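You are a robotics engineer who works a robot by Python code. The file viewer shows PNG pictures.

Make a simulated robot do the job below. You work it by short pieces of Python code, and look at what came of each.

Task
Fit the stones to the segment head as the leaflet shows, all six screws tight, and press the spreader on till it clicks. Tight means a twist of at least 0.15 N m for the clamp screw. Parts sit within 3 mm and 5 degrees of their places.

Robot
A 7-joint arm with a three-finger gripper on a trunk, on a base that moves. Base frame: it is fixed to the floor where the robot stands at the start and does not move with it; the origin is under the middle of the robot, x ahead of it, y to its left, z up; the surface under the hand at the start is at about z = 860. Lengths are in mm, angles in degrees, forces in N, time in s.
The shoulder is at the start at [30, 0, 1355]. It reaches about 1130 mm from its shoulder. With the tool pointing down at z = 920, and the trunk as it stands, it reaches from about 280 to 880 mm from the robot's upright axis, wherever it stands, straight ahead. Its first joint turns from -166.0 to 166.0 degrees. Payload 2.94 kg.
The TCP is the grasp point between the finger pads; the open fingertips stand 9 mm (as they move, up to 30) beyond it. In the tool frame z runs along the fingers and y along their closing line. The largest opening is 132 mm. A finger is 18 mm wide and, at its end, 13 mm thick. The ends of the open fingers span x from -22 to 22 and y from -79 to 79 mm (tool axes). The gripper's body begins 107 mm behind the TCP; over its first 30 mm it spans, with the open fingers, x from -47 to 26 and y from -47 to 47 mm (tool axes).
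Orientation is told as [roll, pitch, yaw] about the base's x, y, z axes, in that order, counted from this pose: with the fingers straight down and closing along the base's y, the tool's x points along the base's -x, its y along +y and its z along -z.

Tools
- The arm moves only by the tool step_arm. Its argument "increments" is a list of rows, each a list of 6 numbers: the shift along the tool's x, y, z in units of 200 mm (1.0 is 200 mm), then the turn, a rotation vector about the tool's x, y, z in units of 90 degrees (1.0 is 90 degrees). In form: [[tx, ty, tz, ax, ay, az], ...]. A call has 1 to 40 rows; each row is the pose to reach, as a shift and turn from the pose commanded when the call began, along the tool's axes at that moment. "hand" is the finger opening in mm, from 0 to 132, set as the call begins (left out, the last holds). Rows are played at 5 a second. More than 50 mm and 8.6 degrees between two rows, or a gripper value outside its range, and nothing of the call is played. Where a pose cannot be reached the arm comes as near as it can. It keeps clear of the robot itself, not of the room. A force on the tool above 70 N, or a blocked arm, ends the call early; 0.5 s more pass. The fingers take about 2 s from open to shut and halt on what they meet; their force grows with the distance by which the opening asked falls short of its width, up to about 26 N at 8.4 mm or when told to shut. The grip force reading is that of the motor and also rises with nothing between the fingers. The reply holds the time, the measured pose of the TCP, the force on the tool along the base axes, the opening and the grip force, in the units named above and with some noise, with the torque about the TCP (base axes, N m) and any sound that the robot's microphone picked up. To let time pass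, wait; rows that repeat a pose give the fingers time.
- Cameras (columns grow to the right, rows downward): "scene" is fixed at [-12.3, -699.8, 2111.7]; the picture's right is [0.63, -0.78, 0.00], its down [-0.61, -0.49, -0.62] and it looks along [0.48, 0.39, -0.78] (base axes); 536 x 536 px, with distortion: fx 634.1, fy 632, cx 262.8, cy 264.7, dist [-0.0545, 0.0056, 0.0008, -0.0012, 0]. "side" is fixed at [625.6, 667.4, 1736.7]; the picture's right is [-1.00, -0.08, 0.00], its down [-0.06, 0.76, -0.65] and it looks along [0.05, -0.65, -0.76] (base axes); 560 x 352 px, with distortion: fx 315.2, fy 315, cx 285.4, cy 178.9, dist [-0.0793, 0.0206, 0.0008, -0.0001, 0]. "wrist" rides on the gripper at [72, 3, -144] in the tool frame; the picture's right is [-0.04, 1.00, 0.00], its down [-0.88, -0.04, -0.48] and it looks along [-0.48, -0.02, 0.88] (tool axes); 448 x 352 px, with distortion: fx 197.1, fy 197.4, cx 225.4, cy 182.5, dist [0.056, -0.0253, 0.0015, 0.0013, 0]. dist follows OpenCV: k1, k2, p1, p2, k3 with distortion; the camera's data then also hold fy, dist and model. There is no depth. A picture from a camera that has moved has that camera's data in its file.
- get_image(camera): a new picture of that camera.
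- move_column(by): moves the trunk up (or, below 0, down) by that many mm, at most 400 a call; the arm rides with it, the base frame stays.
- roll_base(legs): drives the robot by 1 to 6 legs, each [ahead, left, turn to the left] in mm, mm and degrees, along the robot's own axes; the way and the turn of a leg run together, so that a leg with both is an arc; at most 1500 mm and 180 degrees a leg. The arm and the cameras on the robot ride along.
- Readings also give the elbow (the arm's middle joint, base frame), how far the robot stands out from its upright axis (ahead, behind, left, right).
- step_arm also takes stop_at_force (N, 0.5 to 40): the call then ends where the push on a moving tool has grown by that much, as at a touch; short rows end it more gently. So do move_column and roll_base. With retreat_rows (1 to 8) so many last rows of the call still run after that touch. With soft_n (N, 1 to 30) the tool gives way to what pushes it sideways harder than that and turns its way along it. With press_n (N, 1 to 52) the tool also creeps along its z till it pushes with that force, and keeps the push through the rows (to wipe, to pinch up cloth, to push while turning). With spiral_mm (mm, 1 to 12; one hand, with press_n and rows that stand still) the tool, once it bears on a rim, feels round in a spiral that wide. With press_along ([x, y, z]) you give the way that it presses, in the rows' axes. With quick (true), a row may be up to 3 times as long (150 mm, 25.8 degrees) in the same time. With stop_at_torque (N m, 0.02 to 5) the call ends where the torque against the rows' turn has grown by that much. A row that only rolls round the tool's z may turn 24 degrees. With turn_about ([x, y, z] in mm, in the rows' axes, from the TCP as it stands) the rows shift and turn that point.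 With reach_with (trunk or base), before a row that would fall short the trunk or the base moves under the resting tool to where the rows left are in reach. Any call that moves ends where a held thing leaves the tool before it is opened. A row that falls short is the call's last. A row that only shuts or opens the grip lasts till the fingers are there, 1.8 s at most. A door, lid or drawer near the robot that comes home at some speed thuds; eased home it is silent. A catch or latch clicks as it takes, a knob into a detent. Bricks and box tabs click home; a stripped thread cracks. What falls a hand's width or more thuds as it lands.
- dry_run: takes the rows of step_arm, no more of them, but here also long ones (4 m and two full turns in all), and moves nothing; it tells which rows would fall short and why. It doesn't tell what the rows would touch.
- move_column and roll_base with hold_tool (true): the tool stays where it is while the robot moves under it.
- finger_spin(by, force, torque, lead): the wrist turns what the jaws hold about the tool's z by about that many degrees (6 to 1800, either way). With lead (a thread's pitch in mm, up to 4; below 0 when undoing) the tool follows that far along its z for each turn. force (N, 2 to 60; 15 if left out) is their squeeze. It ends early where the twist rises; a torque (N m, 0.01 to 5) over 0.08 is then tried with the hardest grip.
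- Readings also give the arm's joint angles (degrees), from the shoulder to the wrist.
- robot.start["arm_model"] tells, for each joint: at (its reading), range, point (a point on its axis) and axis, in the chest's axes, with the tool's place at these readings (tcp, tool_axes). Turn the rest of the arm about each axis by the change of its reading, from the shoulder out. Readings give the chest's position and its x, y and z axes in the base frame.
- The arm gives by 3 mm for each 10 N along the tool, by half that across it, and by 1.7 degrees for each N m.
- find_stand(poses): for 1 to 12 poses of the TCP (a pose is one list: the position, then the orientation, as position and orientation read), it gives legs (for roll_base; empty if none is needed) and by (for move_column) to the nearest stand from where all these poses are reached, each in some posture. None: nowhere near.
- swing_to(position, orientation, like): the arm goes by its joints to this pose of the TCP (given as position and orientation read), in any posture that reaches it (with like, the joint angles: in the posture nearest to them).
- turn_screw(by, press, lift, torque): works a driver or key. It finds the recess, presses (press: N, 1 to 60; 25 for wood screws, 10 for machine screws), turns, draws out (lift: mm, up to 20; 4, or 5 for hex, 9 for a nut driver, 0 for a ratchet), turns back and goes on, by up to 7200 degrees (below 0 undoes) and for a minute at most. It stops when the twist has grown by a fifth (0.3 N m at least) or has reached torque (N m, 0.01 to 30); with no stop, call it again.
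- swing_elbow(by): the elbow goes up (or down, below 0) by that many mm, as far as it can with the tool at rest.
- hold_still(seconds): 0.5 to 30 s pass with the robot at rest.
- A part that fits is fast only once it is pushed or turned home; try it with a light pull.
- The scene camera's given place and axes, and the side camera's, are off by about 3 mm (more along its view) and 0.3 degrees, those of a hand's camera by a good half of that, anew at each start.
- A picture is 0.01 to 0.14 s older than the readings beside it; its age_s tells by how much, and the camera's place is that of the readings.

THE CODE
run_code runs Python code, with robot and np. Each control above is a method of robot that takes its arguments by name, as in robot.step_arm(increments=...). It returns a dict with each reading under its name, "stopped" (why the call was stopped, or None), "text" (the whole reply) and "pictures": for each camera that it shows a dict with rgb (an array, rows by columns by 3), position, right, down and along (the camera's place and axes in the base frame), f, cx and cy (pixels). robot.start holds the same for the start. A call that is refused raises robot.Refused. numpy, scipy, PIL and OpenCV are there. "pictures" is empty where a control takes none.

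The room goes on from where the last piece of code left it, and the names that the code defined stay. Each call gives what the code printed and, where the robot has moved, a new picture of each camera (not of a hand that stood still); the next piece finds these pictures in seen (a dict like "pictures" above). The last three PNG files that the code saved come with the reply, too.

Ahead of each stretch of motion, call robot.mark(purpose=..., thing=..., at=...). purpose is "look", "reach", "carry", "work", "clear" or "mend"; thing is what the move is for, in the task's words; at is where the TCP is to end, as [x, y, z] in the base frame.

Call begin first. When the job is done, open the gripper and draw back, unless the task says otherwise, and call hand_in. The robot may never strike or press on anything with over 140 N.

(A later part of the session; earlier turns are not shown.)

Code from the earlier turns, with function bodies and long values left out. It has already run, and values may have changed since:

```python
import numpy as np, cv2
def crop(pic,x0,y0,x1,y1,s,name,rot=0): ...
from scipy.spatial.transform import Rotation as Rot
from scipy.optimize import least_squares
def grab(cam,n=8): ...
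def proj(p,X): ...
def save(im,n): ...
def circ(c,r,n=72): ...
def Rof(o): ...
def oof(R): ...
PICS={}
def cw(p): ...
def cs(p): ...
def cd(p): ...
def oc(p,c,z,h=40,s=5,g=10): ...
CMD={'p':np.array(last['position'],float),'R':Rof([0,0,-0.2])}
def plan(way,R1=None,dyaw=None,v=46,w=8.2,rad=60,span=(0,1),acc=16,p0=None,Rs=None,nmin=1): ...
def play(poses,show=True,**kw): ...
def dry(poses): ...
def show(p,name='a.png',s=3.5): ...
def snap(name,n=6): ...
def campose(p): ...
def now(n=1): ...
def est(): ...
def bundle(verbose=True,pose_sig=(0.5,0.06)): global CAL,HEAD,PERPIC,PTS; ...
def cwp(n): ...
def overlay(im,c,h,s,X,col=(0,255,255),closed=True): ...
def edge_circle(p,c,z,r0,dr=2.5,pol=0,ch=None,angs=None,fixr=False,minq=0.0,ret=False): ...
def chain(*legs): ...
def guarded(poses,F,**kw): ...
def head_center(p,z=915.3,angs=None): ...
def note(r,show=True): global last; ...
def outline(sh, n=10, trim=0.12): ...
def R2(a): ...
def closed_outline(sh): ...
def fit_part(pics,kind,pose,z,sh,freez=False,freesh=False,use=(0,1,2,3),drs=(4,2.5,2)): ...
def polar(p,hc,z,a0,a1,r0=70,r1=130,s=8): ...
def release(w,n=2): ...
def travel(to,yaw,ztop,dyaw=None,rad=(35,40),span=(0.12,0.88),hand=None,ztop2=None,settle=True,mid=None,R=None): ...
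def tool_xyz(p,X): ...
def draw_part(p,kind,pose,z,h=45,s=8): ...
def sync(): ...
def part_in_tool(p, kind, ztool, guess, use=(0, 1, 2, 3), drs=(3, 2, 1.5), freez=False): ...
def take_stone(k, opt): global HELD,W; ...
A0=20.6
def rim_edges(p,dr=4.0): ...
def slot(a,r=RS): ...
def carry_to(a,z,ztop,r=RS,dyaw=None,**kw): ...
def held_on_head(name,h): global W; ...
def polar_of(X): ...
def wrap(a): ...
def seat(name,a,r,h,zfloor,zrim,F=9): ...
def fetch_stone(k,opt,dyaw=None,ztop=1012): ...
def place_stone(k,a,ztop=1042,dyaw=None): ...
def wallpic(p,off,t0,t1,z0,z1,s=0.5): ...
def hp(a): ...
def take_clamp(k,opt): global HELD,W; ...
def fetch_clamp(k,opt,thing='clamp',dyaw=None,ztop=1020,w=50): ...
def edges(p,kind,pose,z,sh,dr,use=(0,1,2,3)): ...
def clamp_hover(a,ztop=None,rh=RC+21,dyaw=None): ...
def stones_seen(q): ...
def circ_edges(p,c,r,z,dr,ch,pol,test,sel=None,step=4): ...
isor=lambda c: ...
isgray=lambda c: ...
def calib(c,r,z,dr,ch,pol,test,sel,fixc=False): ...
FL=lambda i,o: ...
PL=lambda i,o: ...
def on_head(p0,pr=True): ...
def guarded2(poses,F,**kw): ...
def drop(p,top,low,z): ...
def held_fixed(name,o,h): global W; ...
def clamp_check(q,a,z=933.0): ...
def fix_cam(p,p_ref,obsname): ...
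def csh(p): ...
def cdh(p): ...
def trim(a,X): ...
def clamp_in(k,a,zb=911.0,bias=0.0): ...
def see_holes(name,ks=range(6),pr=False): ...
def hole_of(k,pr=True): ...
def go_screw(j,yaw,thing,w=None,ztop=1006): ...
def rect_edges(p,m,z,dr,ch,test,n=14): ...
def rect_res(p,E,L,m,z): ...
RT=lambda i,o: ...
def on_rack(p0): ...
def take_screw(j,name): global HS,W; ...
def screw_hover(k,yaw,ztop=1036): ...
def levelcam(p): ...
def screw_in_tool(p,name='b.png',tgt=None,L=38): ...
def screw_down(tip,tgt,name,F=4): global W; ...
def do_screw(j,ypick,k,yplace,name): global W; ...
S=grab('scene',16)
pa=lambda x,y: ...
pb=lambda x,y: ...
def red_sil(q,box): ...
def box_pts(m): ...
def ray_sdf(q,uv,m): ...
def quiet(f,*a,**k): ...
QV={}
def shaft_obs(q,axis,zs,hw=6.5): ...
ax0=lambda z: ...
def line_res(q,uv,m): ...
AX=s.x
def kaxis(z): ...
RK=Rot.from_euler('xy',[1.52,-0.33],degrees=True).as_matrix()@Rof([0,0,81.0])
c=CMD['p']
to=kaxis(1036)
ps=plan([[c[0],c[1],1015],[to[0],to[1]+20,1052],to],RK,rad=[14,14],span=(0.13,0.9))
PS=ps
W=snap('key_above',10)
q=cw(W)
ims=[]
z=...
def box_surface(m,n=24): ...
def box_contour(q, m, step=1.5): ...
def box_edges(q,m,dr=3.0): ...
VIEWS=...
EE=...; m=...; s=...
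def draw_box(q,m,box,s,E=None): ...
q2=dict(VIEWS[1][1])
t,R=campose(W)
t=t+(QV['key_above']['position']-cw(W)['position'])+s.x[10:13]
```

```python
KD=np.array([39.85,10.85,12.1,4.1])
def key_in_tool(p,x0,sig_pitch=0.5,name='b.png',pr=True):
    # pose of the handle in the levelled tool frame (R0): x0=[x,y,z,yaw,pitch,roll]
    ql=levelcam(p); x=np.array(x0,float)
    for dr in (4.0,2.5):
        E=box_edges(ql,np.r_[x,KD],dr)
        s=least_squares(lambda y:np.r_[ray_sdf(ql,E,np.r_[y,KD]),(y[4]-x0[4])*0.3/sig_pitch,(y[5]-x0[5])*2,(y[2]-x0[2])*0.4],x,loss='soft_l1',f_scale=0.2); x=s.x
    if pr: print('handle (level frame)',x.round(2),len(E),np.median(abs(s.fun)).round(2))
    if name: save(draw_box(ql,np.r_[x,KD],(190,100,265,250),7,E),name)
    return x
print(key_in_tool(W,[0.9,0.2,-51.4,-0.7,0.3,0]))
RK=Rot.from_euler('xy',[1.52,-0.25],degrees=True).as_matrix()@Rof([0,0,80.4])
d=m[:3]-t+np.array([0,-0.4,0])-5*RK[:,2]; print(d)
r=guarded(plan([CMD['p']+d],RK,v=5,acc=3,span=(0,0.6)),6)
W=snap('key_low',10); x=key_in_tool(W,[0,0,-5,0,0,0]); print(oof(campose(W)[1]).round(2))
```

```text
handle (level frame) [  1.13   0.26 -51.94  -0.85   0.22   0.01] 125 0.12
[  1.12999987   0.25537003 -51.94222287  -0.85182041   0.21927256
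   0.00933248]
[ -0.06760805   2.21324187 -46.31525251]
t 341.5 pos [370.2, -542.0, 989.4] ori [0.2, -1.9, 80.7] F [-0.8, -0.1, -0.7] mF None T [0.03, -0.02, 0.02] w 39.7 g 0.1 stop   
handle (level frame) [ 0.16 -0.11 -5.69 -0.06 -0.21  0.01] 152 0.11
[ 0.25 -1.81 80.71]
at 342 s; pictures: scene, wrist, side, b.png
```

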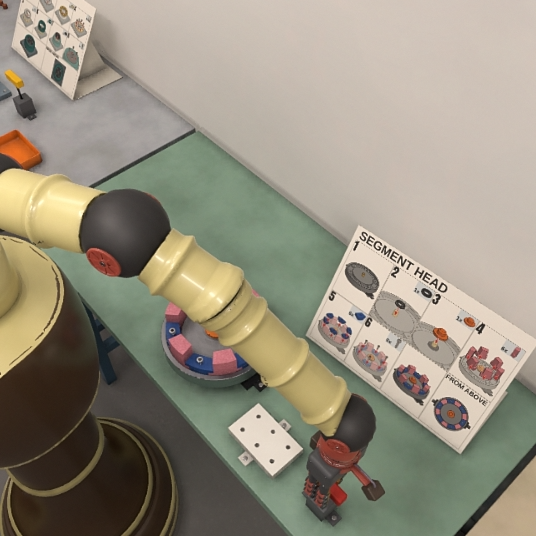

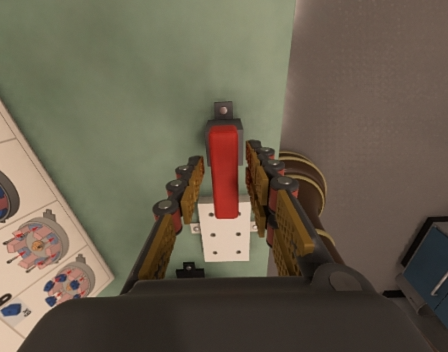

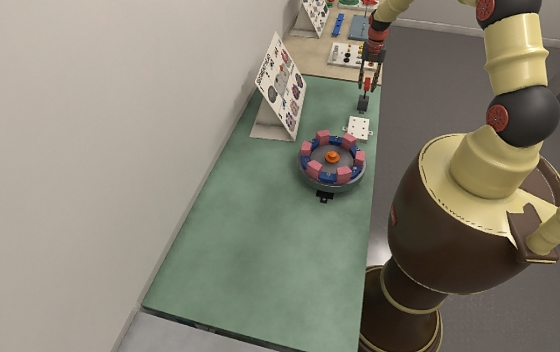

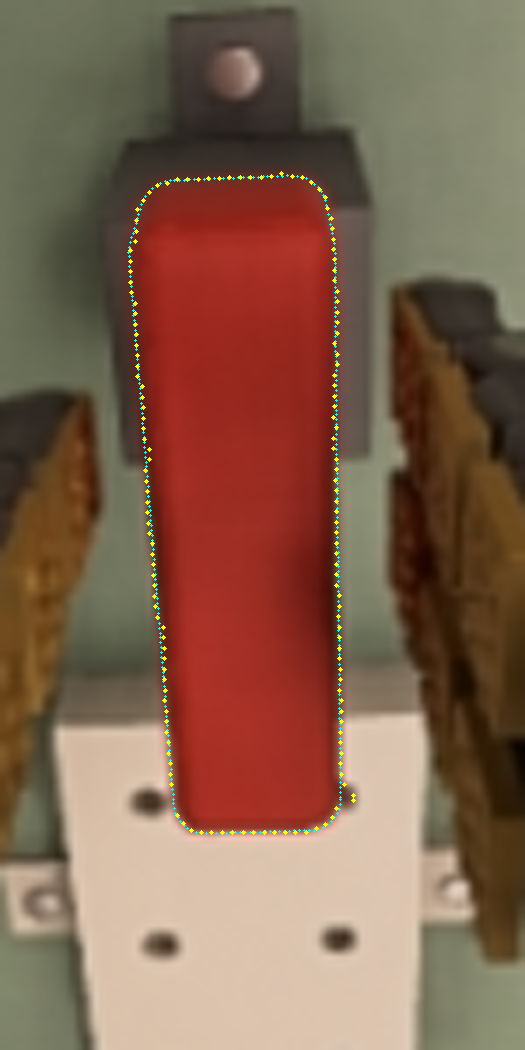

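```python
r=play([(CMD['p'].copy(),CMD['R'])]*3,hand=0)
KEYCMD=(CMD['p'].copy(),CMD['R'].copy())
W=snap('key_grip',12); x=key_in_tool(W,[0,0,-5.7,0,0,0]); KX0=x.copy(); q,t,R=on_rack(W); KEYTCP=(t.copy(),R.copy()); print(oof(R).round(2)); print(last['text'])
```

```text
t 343.1 pos [370.1, -541.9, 989.3] ori [0.3, -1.8, 80.3] F [-0.8, 0.0, 0.1] mF [0.14, 0.0, 0.05] T [0.0, -0.02, 0.02] w 21.5 g 26.2 stop   
handle (level frame) [ 0.22 -0.54 -4.72 -0.1  -0.21 -0.02] 81 0.1
on_rack [-1.48  0.3   1.78] [8, 4, 14, 0] 0.2 tcp [ 369.03 -543.1   990.16] read [ 370.1 -541.9  989.3]
[ 0.24 -1.81 80.28]
clock: 343.1
position: [370.1, -541.9, 989.3]
orientation: [0.3, -1.8, 80.3]
wrist_force: [-0.8, 0.0, 0.1]
mean force: [0.14, 0.0, 0.05]
torque: [0.0, -0.02, 0.02]
gripper_width: 21.5
grasp_force: 26.2
joint angles: [74.8, 47.5, 26.9, 61.3, 0.8, 45.8, -155.9]
elbow: [285.2, -235.8, 1528.7]
joints allow a turn about the tool's z of: [320.0, -10.0]
trunk travel left (down, up): [-421.0, 119.0]
robot x, y, heading: [153.8, 139.0, -0.1]
stands out: [271.0, 295.0, 270.0, 783.0]
chest position: [157.7, 135.0, 1357.3]
chest axes: [[1.0, -0.0035, -0.0021], [0.0035, 1.0, 0.005], [0.0021, -0.005, 1.0]]
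at 343 s; pictures: scene, wrist, side, b.png
```

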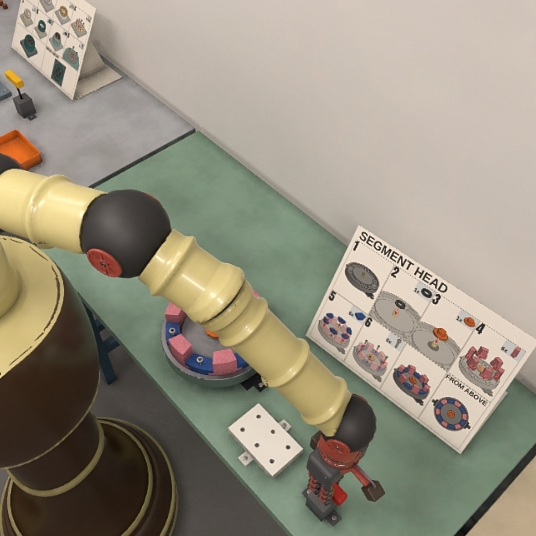

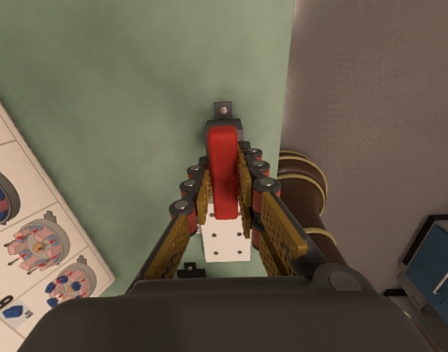

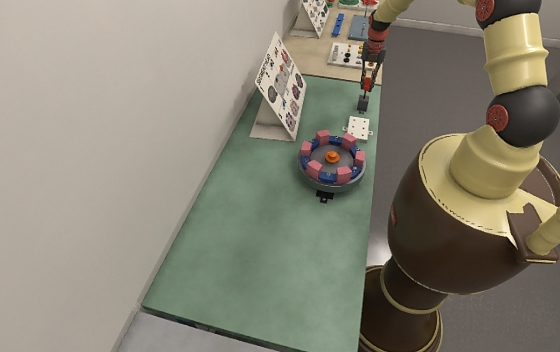

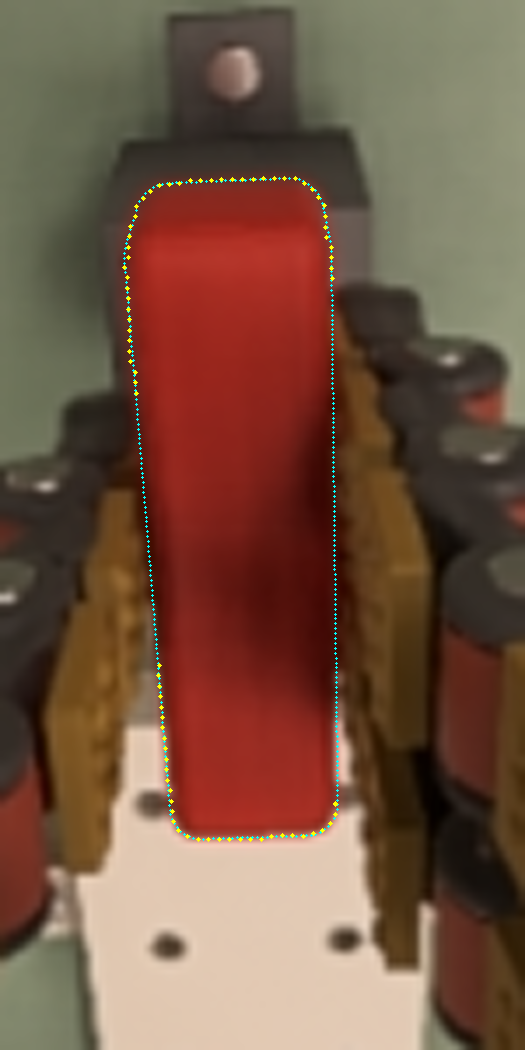

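```python
tg=slot(A0+240,97)
robot.mark(purpose='carry',thing='hex key',at=[*map(float,tg),1078])
c=CMD['p'].copy(); up=-CMD['R'][:,2]
a=c+up*112; way=[a,[*tg,1112],[*tg,1089]]
Lt=112+np.linalg.norm(tg-a[:2])+23
ps=plan(way,Rof([0,0,20.6]),rad=[36,18],span=(105/Lt,0.92),acc=7,v=44); ps.append(ps[-1])
print(dry(ps)); print([np.r_[p,oof(R)].round(1).tolist() for p,R in ps])
r=play(ps)
W=snap('key_h4',12); x=key_in_tool(W,KX0); q,t,R=on_head(W)
S=grab('scene',24); D=grab('side',24)
u=proj(cs(S),[*tg,975]).astype(int); crop(S,u[0]-35,u[1]-45,u[0]+35,u[1]+30,14,'a.png')
u=proj(cd(D),[*tg,975]).astype(int); crop(D,u[0]-25,u[1]-35,u[0]+25,u[1]+20,18,'c.png')
```

```text
every row is in reach
[[369.1, -542.8, 993.1, 0.0, -1.5, 80.4], [369.0, -543.1, 1003.2, 0.0, -1.5, 80.4], [368.9, -543.6, 1020.0, 0.0, -1.5, 80.4], [368.8, -544.2, 1043.6, 0.0, -1.5, 80.4], [368.9, -544.5, 1074.0, 0.0, -1.5, 80.3], [378.0, -524.6, 1100.9, 0.0, -1.4, 76.5], [395.2, -486.1, 1103.6, 0.0, -1.2, 68.5], [412.7, -446.9, 1104.9, 0.0, -1.0, 60.5], [430.2, -407.7, 1106.2, 0.0, -0.8, 52.4], [447.7, -368.5, 1107.5, 0.0, -0.6, 44.4], [465.0, -329.8, 1108.8, 0.0, -0.4, 36.4], [480.0, -296.1, 1109.9, 0.0, -0.2, 29.5], [492.3, -268.5, 1110.8, 0.0, -0.1, 23.9], [501.9, -247.0, 1111.3, 0.0, -0.0, 21.2], [507.3, -235.1, 1102.3, 0.0, 0.0, 20.6], [507.8, -233.8, 1092.4, 0.0, 0.0, 20.6], [507.8, -233.8, 1089.0, 0.0, 0.0, 20.6], [507.8, -233.8, 1089.0, 0.0, 0.0, 20.6]]
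t 346.9 pos [510.2, -234.0, 1088.5] ori [0.1, 0.0, 20.7] F [0.0, 0.2, -1.0] mF None T [-0.01, -0.03, 0.01] w 21.5 g 25.3 stop   
handle (level frame) [ 0.12 -0.55 -4.57 -0.   -0.27 -0.05] 83 0.06
on_head shift [-0.36 -0.44  0.06] n [58, 30, 13, 39] res 0.31 tcp [ 508.96 -233.81 1088.32] read [ 510.2 -234.  1088.5] ori [ 0.16 -0.02 20.62]
at 347 s; pictures: scene, wrist, side, b.png, a.png, c.png
```

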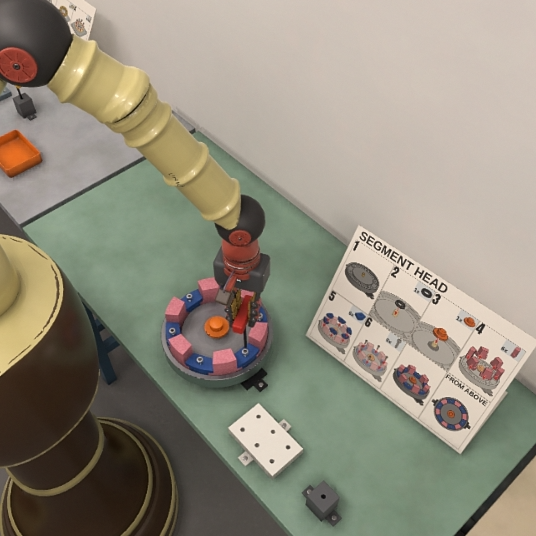

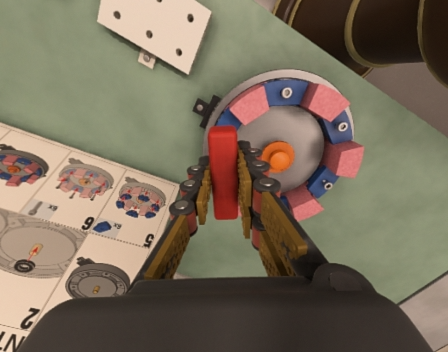

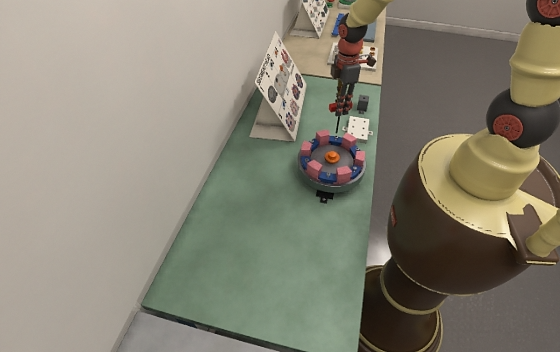

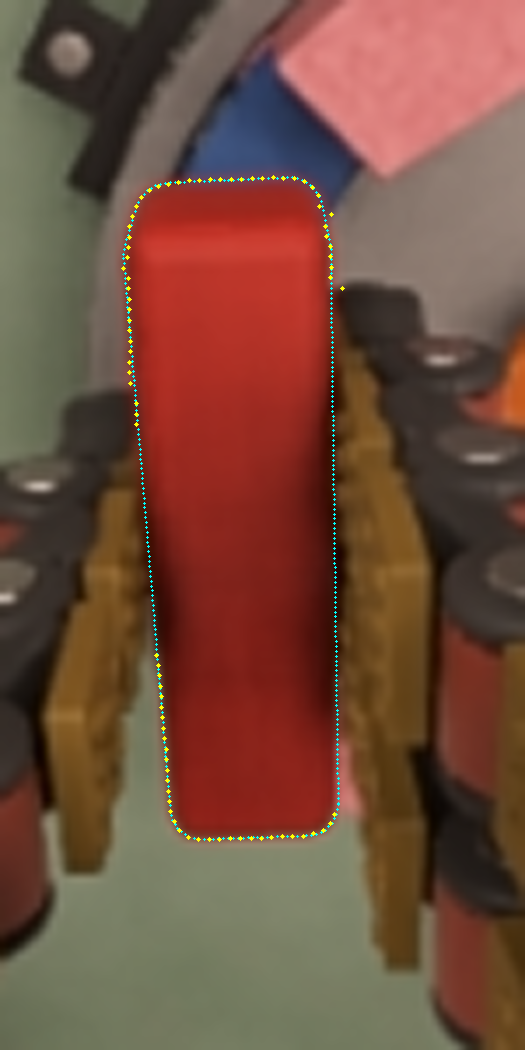

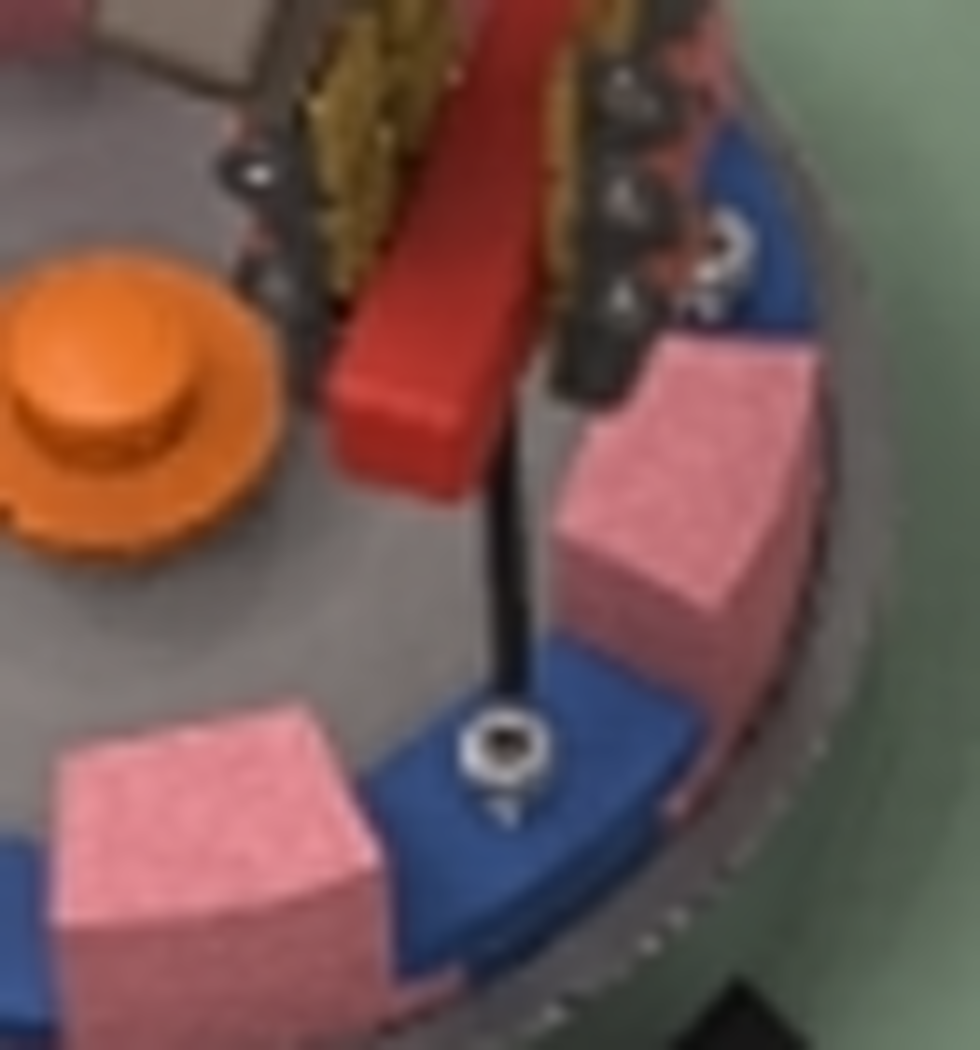

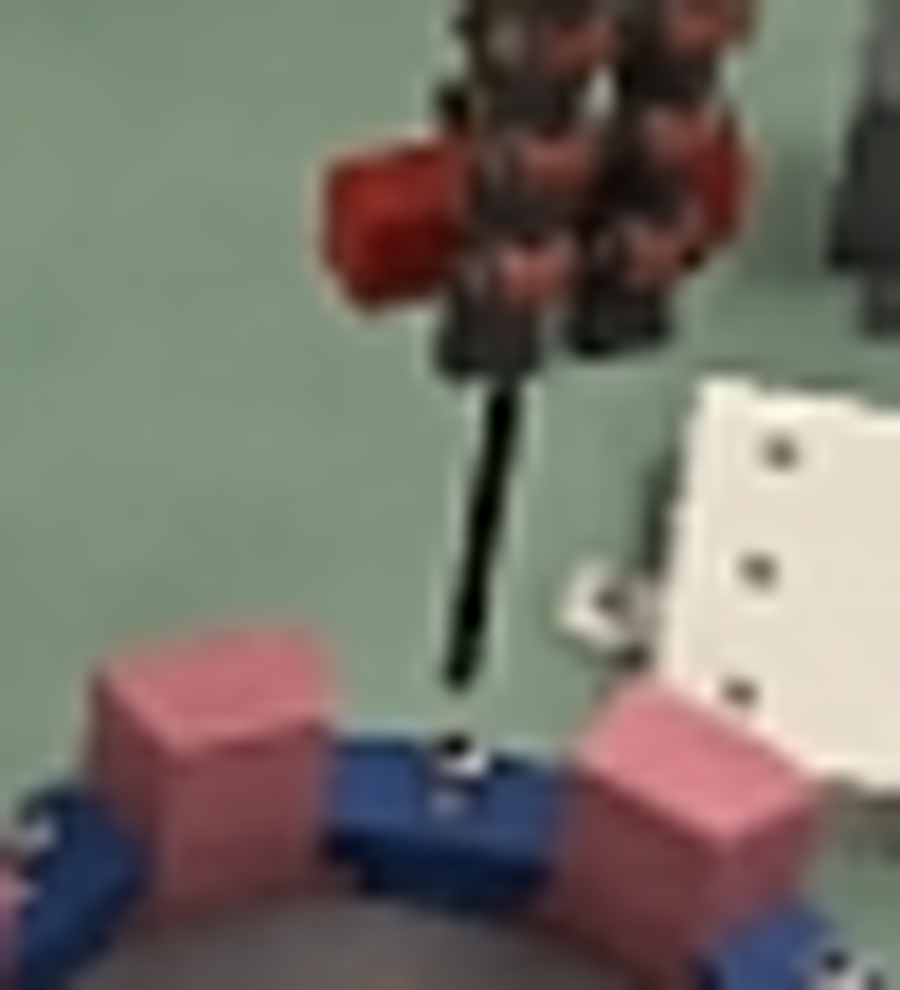

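```python
def dark_line(q,axis,zs,hw):
    out=[];dep=[]
    for z in zs:
        X=axis(z); d=X-q['position']; u=np.cross(d,axis(z+1)-X); u/=np.linalg.norm(u)
        s=np.linspace(-hw,hw,81); uv=proj(q,X+s[:,None]*u).astype(np.float32)
        g=cv2.remap(q['f32'],uv[None,:,0],uv[None,:,1],cv2.INTER_CUBIC)[0]@np.float32([.299,.587,.114])
        bg=np.linspace(g[0],g[-1],81); w=np.clip(1-g/bg-0.25,0,None)
        out.append((w@s)/max(w.sum(),1e-6)); dep.append((1-g/bg)[30:51].mean())
    return np.array(out),np.array(dep),u
q,t,R=on_head(W)
axk=lambda z: t+R@np.array([-0.1,-0.4,0])+R[:,2]*(z-t[2])/R[2,2]
print('pred tip xy',axk(965).round(2),'screw',tg.round(2))
qs,qd=cs(S),cd(D)
# screw head centres in both pictures
us=proj(qs,[*tg,975]).astype(int); ud=proj(qd,[*tg,975]).astype(int)
print('screw px pred scene',((proj(qs,[*tg,946])-[us[0]-35,us[1]-45]+.5)*14-.5).round(0),'side',((proj(qd,[*tg,946])-[ud[0]-25,ud[1]-35]+.5)*18-.5).round(0))
for nm,qq,zs,hw in (('scene',qs,np.arange(956,1030,3.),7),('side',qd,np.arange(952,1040,3.),10)):
    o,dp,u=dark_line(qq,axk,zs,hw); print(nm,u.round(2)); print(np.c_[zs,o,dp].round(2).T)
ims=[]
for qq in (qs,qd):
    im=oc(qq,tg,946,16,20,16); overlay(im,tg,16,20,circ([*tg,0],6.5)); ims.append(im)
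save(np.hstack(ims),'a.png')
print(edge_circle(qs,tg,946,6.2,3,pol=-1,minq=0.4))
for k in range(6):
    c=slot(A0+60*k,97)
    try: e=edge_circle(q,c,946,6.2,2.2,pol=-1,minq=0.4); print(k,(e[0][:2]-c).round(2),e[0][2].round(2),e[1:])
    except Exception as ex: print(k,'-')
```

```text
on_head shift [-0.36 -0.44  0.06] n [58, 30, 13, 39] res 0.31 tcp [ 508.96 -233.81 1088.32] read [ 510.2 -234.  1088.5] ori [ 0.16 -0.02 20.62]
pred tip xy [ 509.12 -233.8   965.  ] screw [ 507.81 -233.85]
screw px pred scene [510. 743.] side [452. 747.]
scene [ 0.67 -0.75 -0.  ]
[[ 956.    959.    962.    965.    968.    971.    974.    977.    980.
   983.    986.    989.    992.    995.    998.   1001.   1004.   1007.
  1010.   1013.   1016.   1019.   1022.   1025.   1028.  ]
 [   0.     -0.56   -0.28    0.      0.12    0.1     0.03    0.02    0.05
     0.02   -0.15   -0.29   -0.36   -0.35   -0.34   -0.27   -0.29   -0.36
    -0.4    -0.42   -0.55   -0.69   -0.48   -0.2     0.15]
 [   0.13    0.57    0.7     0.71    0.69    0.7     0.7     0.72    0.73
     0.74    0.71    0.72    0.74    0.75    0.74    0.75    0.76    0.77
     0.77    0.74    0.7     0.68    0.67    0.62    0.56]]
side [-0.99  0.13  0.  ]
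[[ 952.    955.    958.    961.    964.    967.    970.    973.    976.
   979.    982.    985.    988.    991.    994.    997.   1000.   1003.
  1006.   1009.   1012.   1015.   1018.   1021.   1024.   1027.   1030.
  1033.   1036.   1039.  ]
 [   0.      0.      0.      0.42    0.22    0.35    0.7     0.78    0.68
     0.77    0.72    0.59    0.58    0.55    0.46    0.58    0.71    0.64
     0.64    0.63    0.57    0.63    0.78    0.98    1.24    1.19    1.05
     0.91    0.79    0.89]
 [   0.02   -0.06   -0.      0.23    0.59    0.78    0.74    0.73    0.73
     0.82    0.89    0.86    0.79    0.74    0.75    0.74    0.75    0.79
     0.85    0.87    0.83    0.79    0.75    0.75    0.74    0.75    0.82
     0.86    0.82    0.61]]
(array([ 506.73, -233.57,    6.69]), 72, 0.1)
0 [1.2  0.06] 6.94 (33, 1.01)
1 [-0.64 -0.99] 6.37 (59, 0.18)
2 [-0.59 -0.55] 6.2 (72, 0.14)
3 [-0.44 -0.47] 6.25 (72, 0.1)
4 [2.35 0.2 ] 4.59 (55, 0.57)
5 [-3.03  2.66] 5.08 (22, 0.46)
at 347 s; pictures: a.png
```

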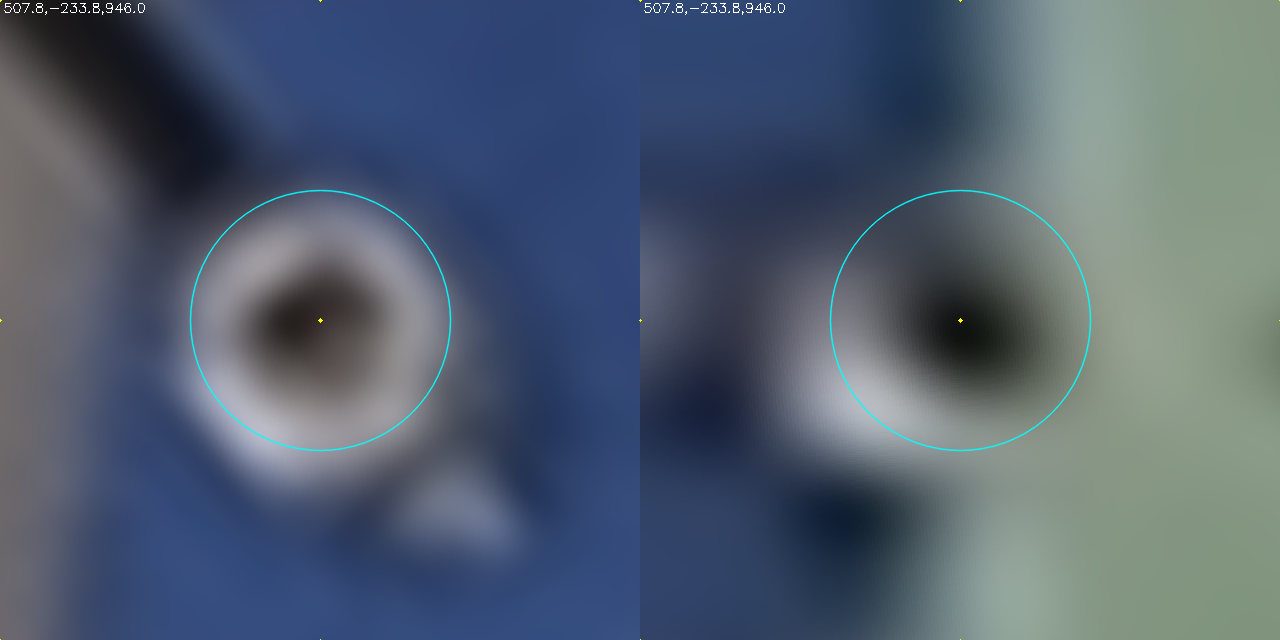

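```python
TIP=np.array([-0.1,-0.4,124.8])
def tip_now(name,n=10):
    global W
    W=snap(name,n); q,t,R=on_head(W); return t+R@TIP,q,t,R
robot.mark(purpose='reach',thing='clamp screw',at=[*map(float,tg),1077])
r=guarded(plan([CMD['p']+[-1.4,0,-11.3]],v=5,acc=3),4)
tip,q,t,R=tip_now('key_l4'); print('tip',tip.round(2),'screw',tg.round(2))
S=grab('scene',16); D=grab('side',16); qs,qd=cs(S),cd(D)
axk=lambda z: t+R@np.array([-0.1,-0.4,0])+R[:,2]*(z-t[2])/R[2,2]
for nm,qq,zs,hw in (('scene',qs,np.arange(965,1000,3.),7),('side',qd,np.arange(965,1000,3.),10)):
    o,dp,u=dark_line(qq,axk,zs,hw); print(nm,u.round(2),np.median(o).round(2))
u=proj(qs,[*tg,960]).astype(int); crop(S,u[0]-25,u[1]-30,u[0]+25,u[1]+20,14,'a.png')
```

```text
t 348.1 pos [506.2, -234.5, 1079.2] ori [0.0, 0.0, 20.7] F [-0.3, -0.4, -0.9] mF None T [-0.04, 0.0, -0.03] w 21.5 g 25.8 stop   
on_head shift [ 1.32  0.21 -0.59] n [54, 35, 10, 38] res 0.26 tcp [ 507.32 -233.98 1078.04] read [ 506.2 -234.5 1079.2] ori [ 0.2  -0.01 20.72]
tip [ 507.41 -233.91  953.24] screw [ 507.81 -233.85]
scene [ 0.67 -0.75 -0.  ] -0.33
side [-0.99  0.13  0.  ] 0.77
at 348 s; pictures: scene, wrist, side, a.png
```

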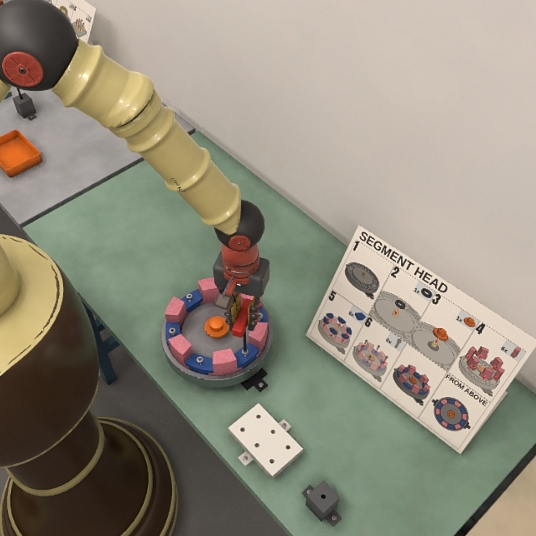

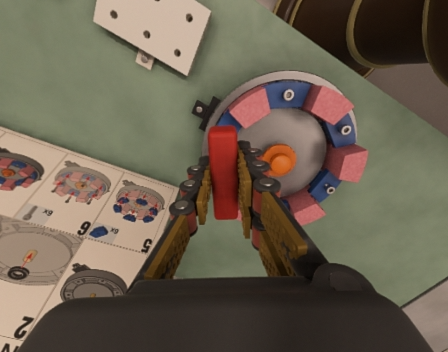

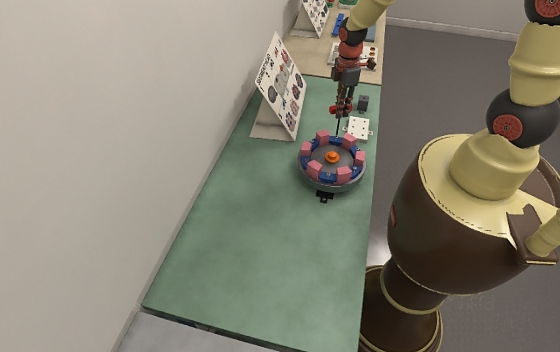

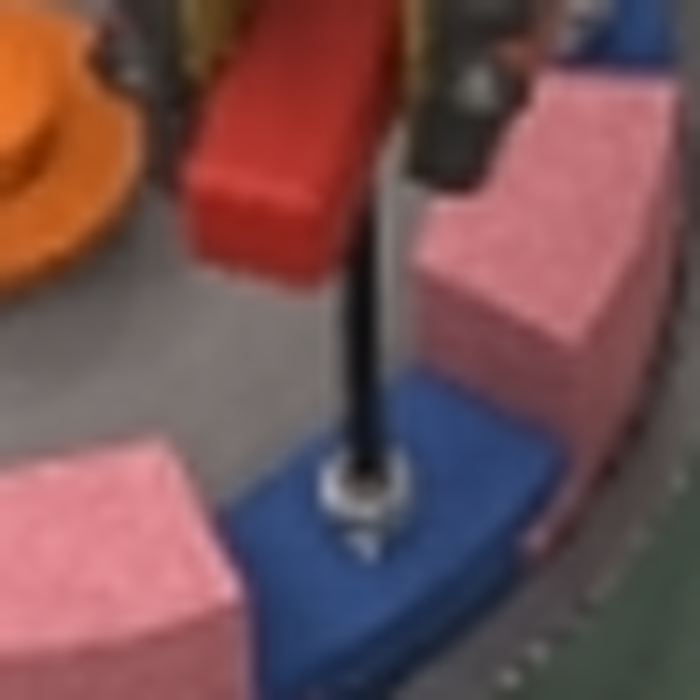

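```python
robot.mark(purpose='work',thing='clamp screw',at=[*map(float,tg),1061])
r=note(robot.turn_screw(by=2880,press=10,lift=5,torque=0.3)); print(r['text']); print({k:v for k,v in r.items() if k not in('text','pictures')})
tip,q,t,R=tip_now('key_t4'); print('tip',tip.round(2),'screw',tg.round(2)); x=key_in_tool(W,KX0)
S=grab('scene',16); qs=cs(S); u=proj(qs,[*tg,960]).astype(int); crop(S,u[0]-25,u[1]-30,u[0]+25,u[1]+20,14,'a.png')
```

```text
t 418.4 pos [508.5, -231.8, 1072.8] ori [0.7, -1.8, 176.4] F [0.7, -1.0, -0.3] mF None T [-0.02, 0.01, 0.03] w 21.5 g 26.0 stop   
clock: 418.4
position: [508.5, -231.8, 1072.8]
orientation: [0.7, -1.8, 176.4]
wrist_force: [0.7, -1.0, -0.3]
torque: [-0.02, 0.01, 0.03]
gripper_width: 21.5
grasp_force: 26.0
joint angles: [48.2, 12.4, 40.0, 97.6, -3.0, 30.6, 137.8]
elbow: [350.1, -47.3, 1680.5]
trunk travel left (down, up): [-421.0, 119.0]
robot x, y, heading: [153.8, 139.0, -0.1]
stands out: [455.0, 295.0, 270.0, 436.0]
chest position: [158.1, 138.9, 1355.9]
chest axes: [[1.0, -0.0035, -0.003], [0.0035, 1.0, 0.0018], [0.003, -0.0018, 1.0]]
turned: 101.0
{'stopped': None, 'clock': 418.4, 'position': [508.5, -231.8, 1072.8], 'orientation': [0.7, -1.8, 176.4], 'wrist_force': [0.7, -1.0, -0.3], 'torque': [-0.02, 0.01, 0.03], 'gripper_width': 21.5, 'grasp_force': 26.0, 'joint angles': [48.2, 12.4, 40.0, 97.6, -3.0, 30.6, 137.8], 'elbow': [350.1, -47.3, 1680.5], 'trunk travel left (down, up)': [-421.0, 119.0], 'robot x, y, heading': [153.8, 139.0, -0.1], 'stands out': [455.0, 295.0, 270.0, 436.0], 'chest position': [158.1, 138.9, 1355.9], 'chest axes': [[1.0, -0.0035, -0.003], [0.0035, 1.0, 0.0018], [0.003, -0.0018, 1.0]], 'turned': 101.0}
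on_head shift [0.45 1.86 1.27] n [80, 12, 67] res 0.2 tcp [ 508.08 -232.58 1072.99] read [ 508.5 -231.8 1072.8] ori [  0.64  -1.85 176.34]
tip [ 503.9  -233.32  948.26] screw [ 507.81 -233.85]
handle (level frame) [ 0.44 -0.66 -4.75 -0.01  0.28  0.01] 77 0.08
at 418 s; pictures: scene, wrist, side, b.png, a.png
```

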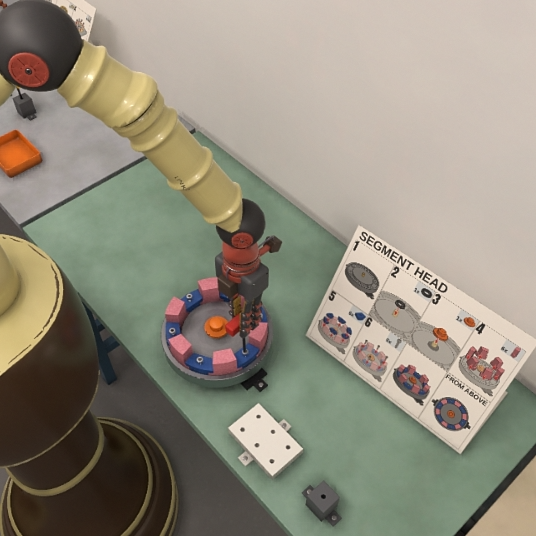

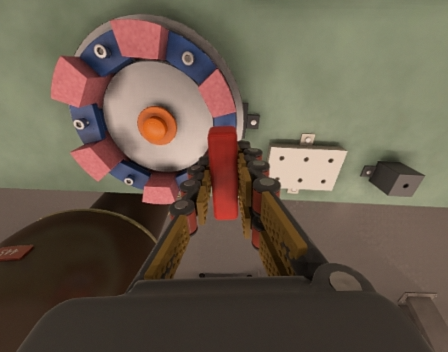

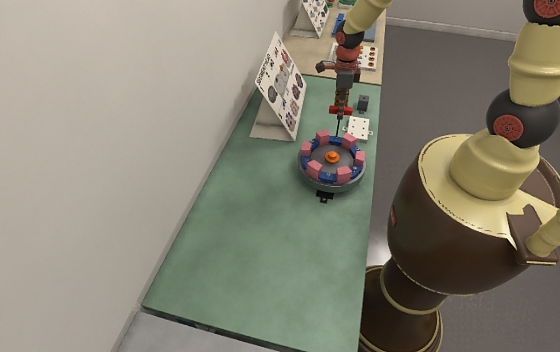

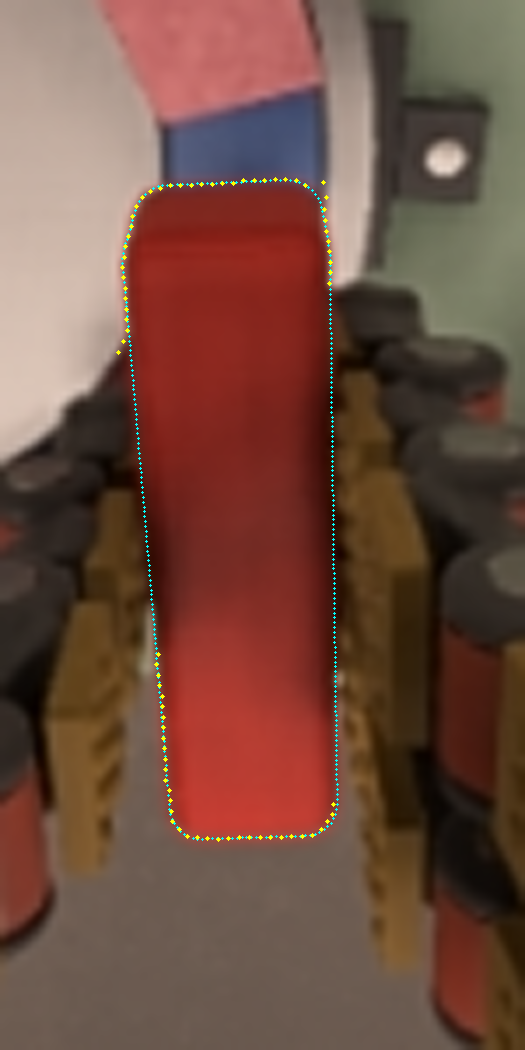

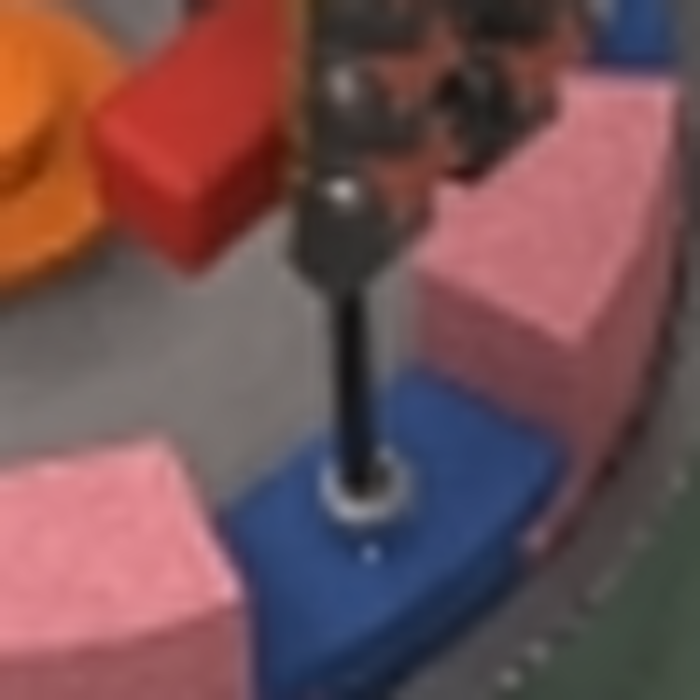

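```python
S=grab('scene',24); D=grab('side',24); qs,qd=cs(S),cd(D)
axk=lambda z: t+R@np.array([-0.1,-0.4,0])+R[:,2]*(z-t[2])/R[2,2]
for nm,qq,zs,hw in (('scene',qs,np.arange(950,1030,4.),7),('side',qd,np.arange(950,1030,4.),10)):
    o,dp,u=dark_line(qq,axk,zs,hw); print(nm,u.round(2)); print(np.c_[zs,o,dp].round(2).T)
ims=[]
for qq in (qs,qd):
    im=oc(qq,tg,946,20,16,20); overlay(im,tg,20,16,circ([*tg,0],6.5)); ims.append(im)
save(np.hstack(ims),'a.png')
u=proj(qd,[*tg,975]).astype(int); crop(D,u[0]-25,u[1]-35,u[0]+25,u[1]+20,18,'c.png')
for k in range(6):
    c=slot(A0+60*k,97)
    try: e=edge_circle(q,c,946,6.2,2.2,pol=-1,minq=0.4); print(k,(e[0][:2]-c).round(2),e[0][2].round(2),e[1:])
    except Exception as ex: print(k,'-')
crop(W,40,5,270,215,6,'b.png',2)
print([k for k in dir(robot) if not k.startswith('_')]); print(robot.turn_screw.__doc__)
```

```text
scene [ 0.65 -0.76 -0.01]
[[ 950.    954.    958.    962.    966.    970.    974.    978.    982.
   986.    990.    994.    998.   1002.   1006.   1010.   1014.   1018.
  1022.   1026.  ]
 [   1.78    1.2     0.83    0.81    0.75    0.72    0.55    0.47    0.4
     0.43    0.31    0.28    0.11   -0.72   -0.6     4.22   -5.78   -3.98
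    -3.03    0.  ]
 [   0.54    0.56    0.61    0.62    0.64    0.65    0.68    0.71    0.72
     0.72    0.73    0.74    0.68    0.56    0.45    0.2     0.16    0.25
    -0.04   -1.  ]]
side [-0.99  0.11  0.03]
[[ 950.    954.    958.    962.    966.    970.    974.    978.    982.
   986.    990.    994.    998.   1002.   1006.   1010.   1014.   1018.
  1022.   1026.  ]
 [  -3.01   -2.56   -1.98   -2.06   -1.86   -1.87   -1.96   -1.77   -1.4
    -1.35   -1.38   -1.05   -0.97   -0.64   -0.28   -0.22   -0.53   -0.22
     0.03   -0.58]
 [   0.46    0.47    0.62    0.64    0.66    0.63    0.56    0.54    0.64
     0.71    0.71    0.78    0.79    0.72    0.73    0.79    0.77    0.84
     0.75    0.71]]
0 [ 0.06 -0.32] 6.34 (72, 0.06)
1 [ 0.23 -0.1 ] 6.29 (72, 0.11)
2 [-0.03  0.31] 6.37 (64, 0.1)
3 [ 2.94 -0.4 ] 5.04 (51, 0.31)
4 [-1.77 -0.34] 6.53 (47, 0.66)
5 [ 0.03 -0.45] 6.47 (72, 0.06)
['Refused', 'start']
None
at 418 s; pictures: a.png, c.png, b.png
```

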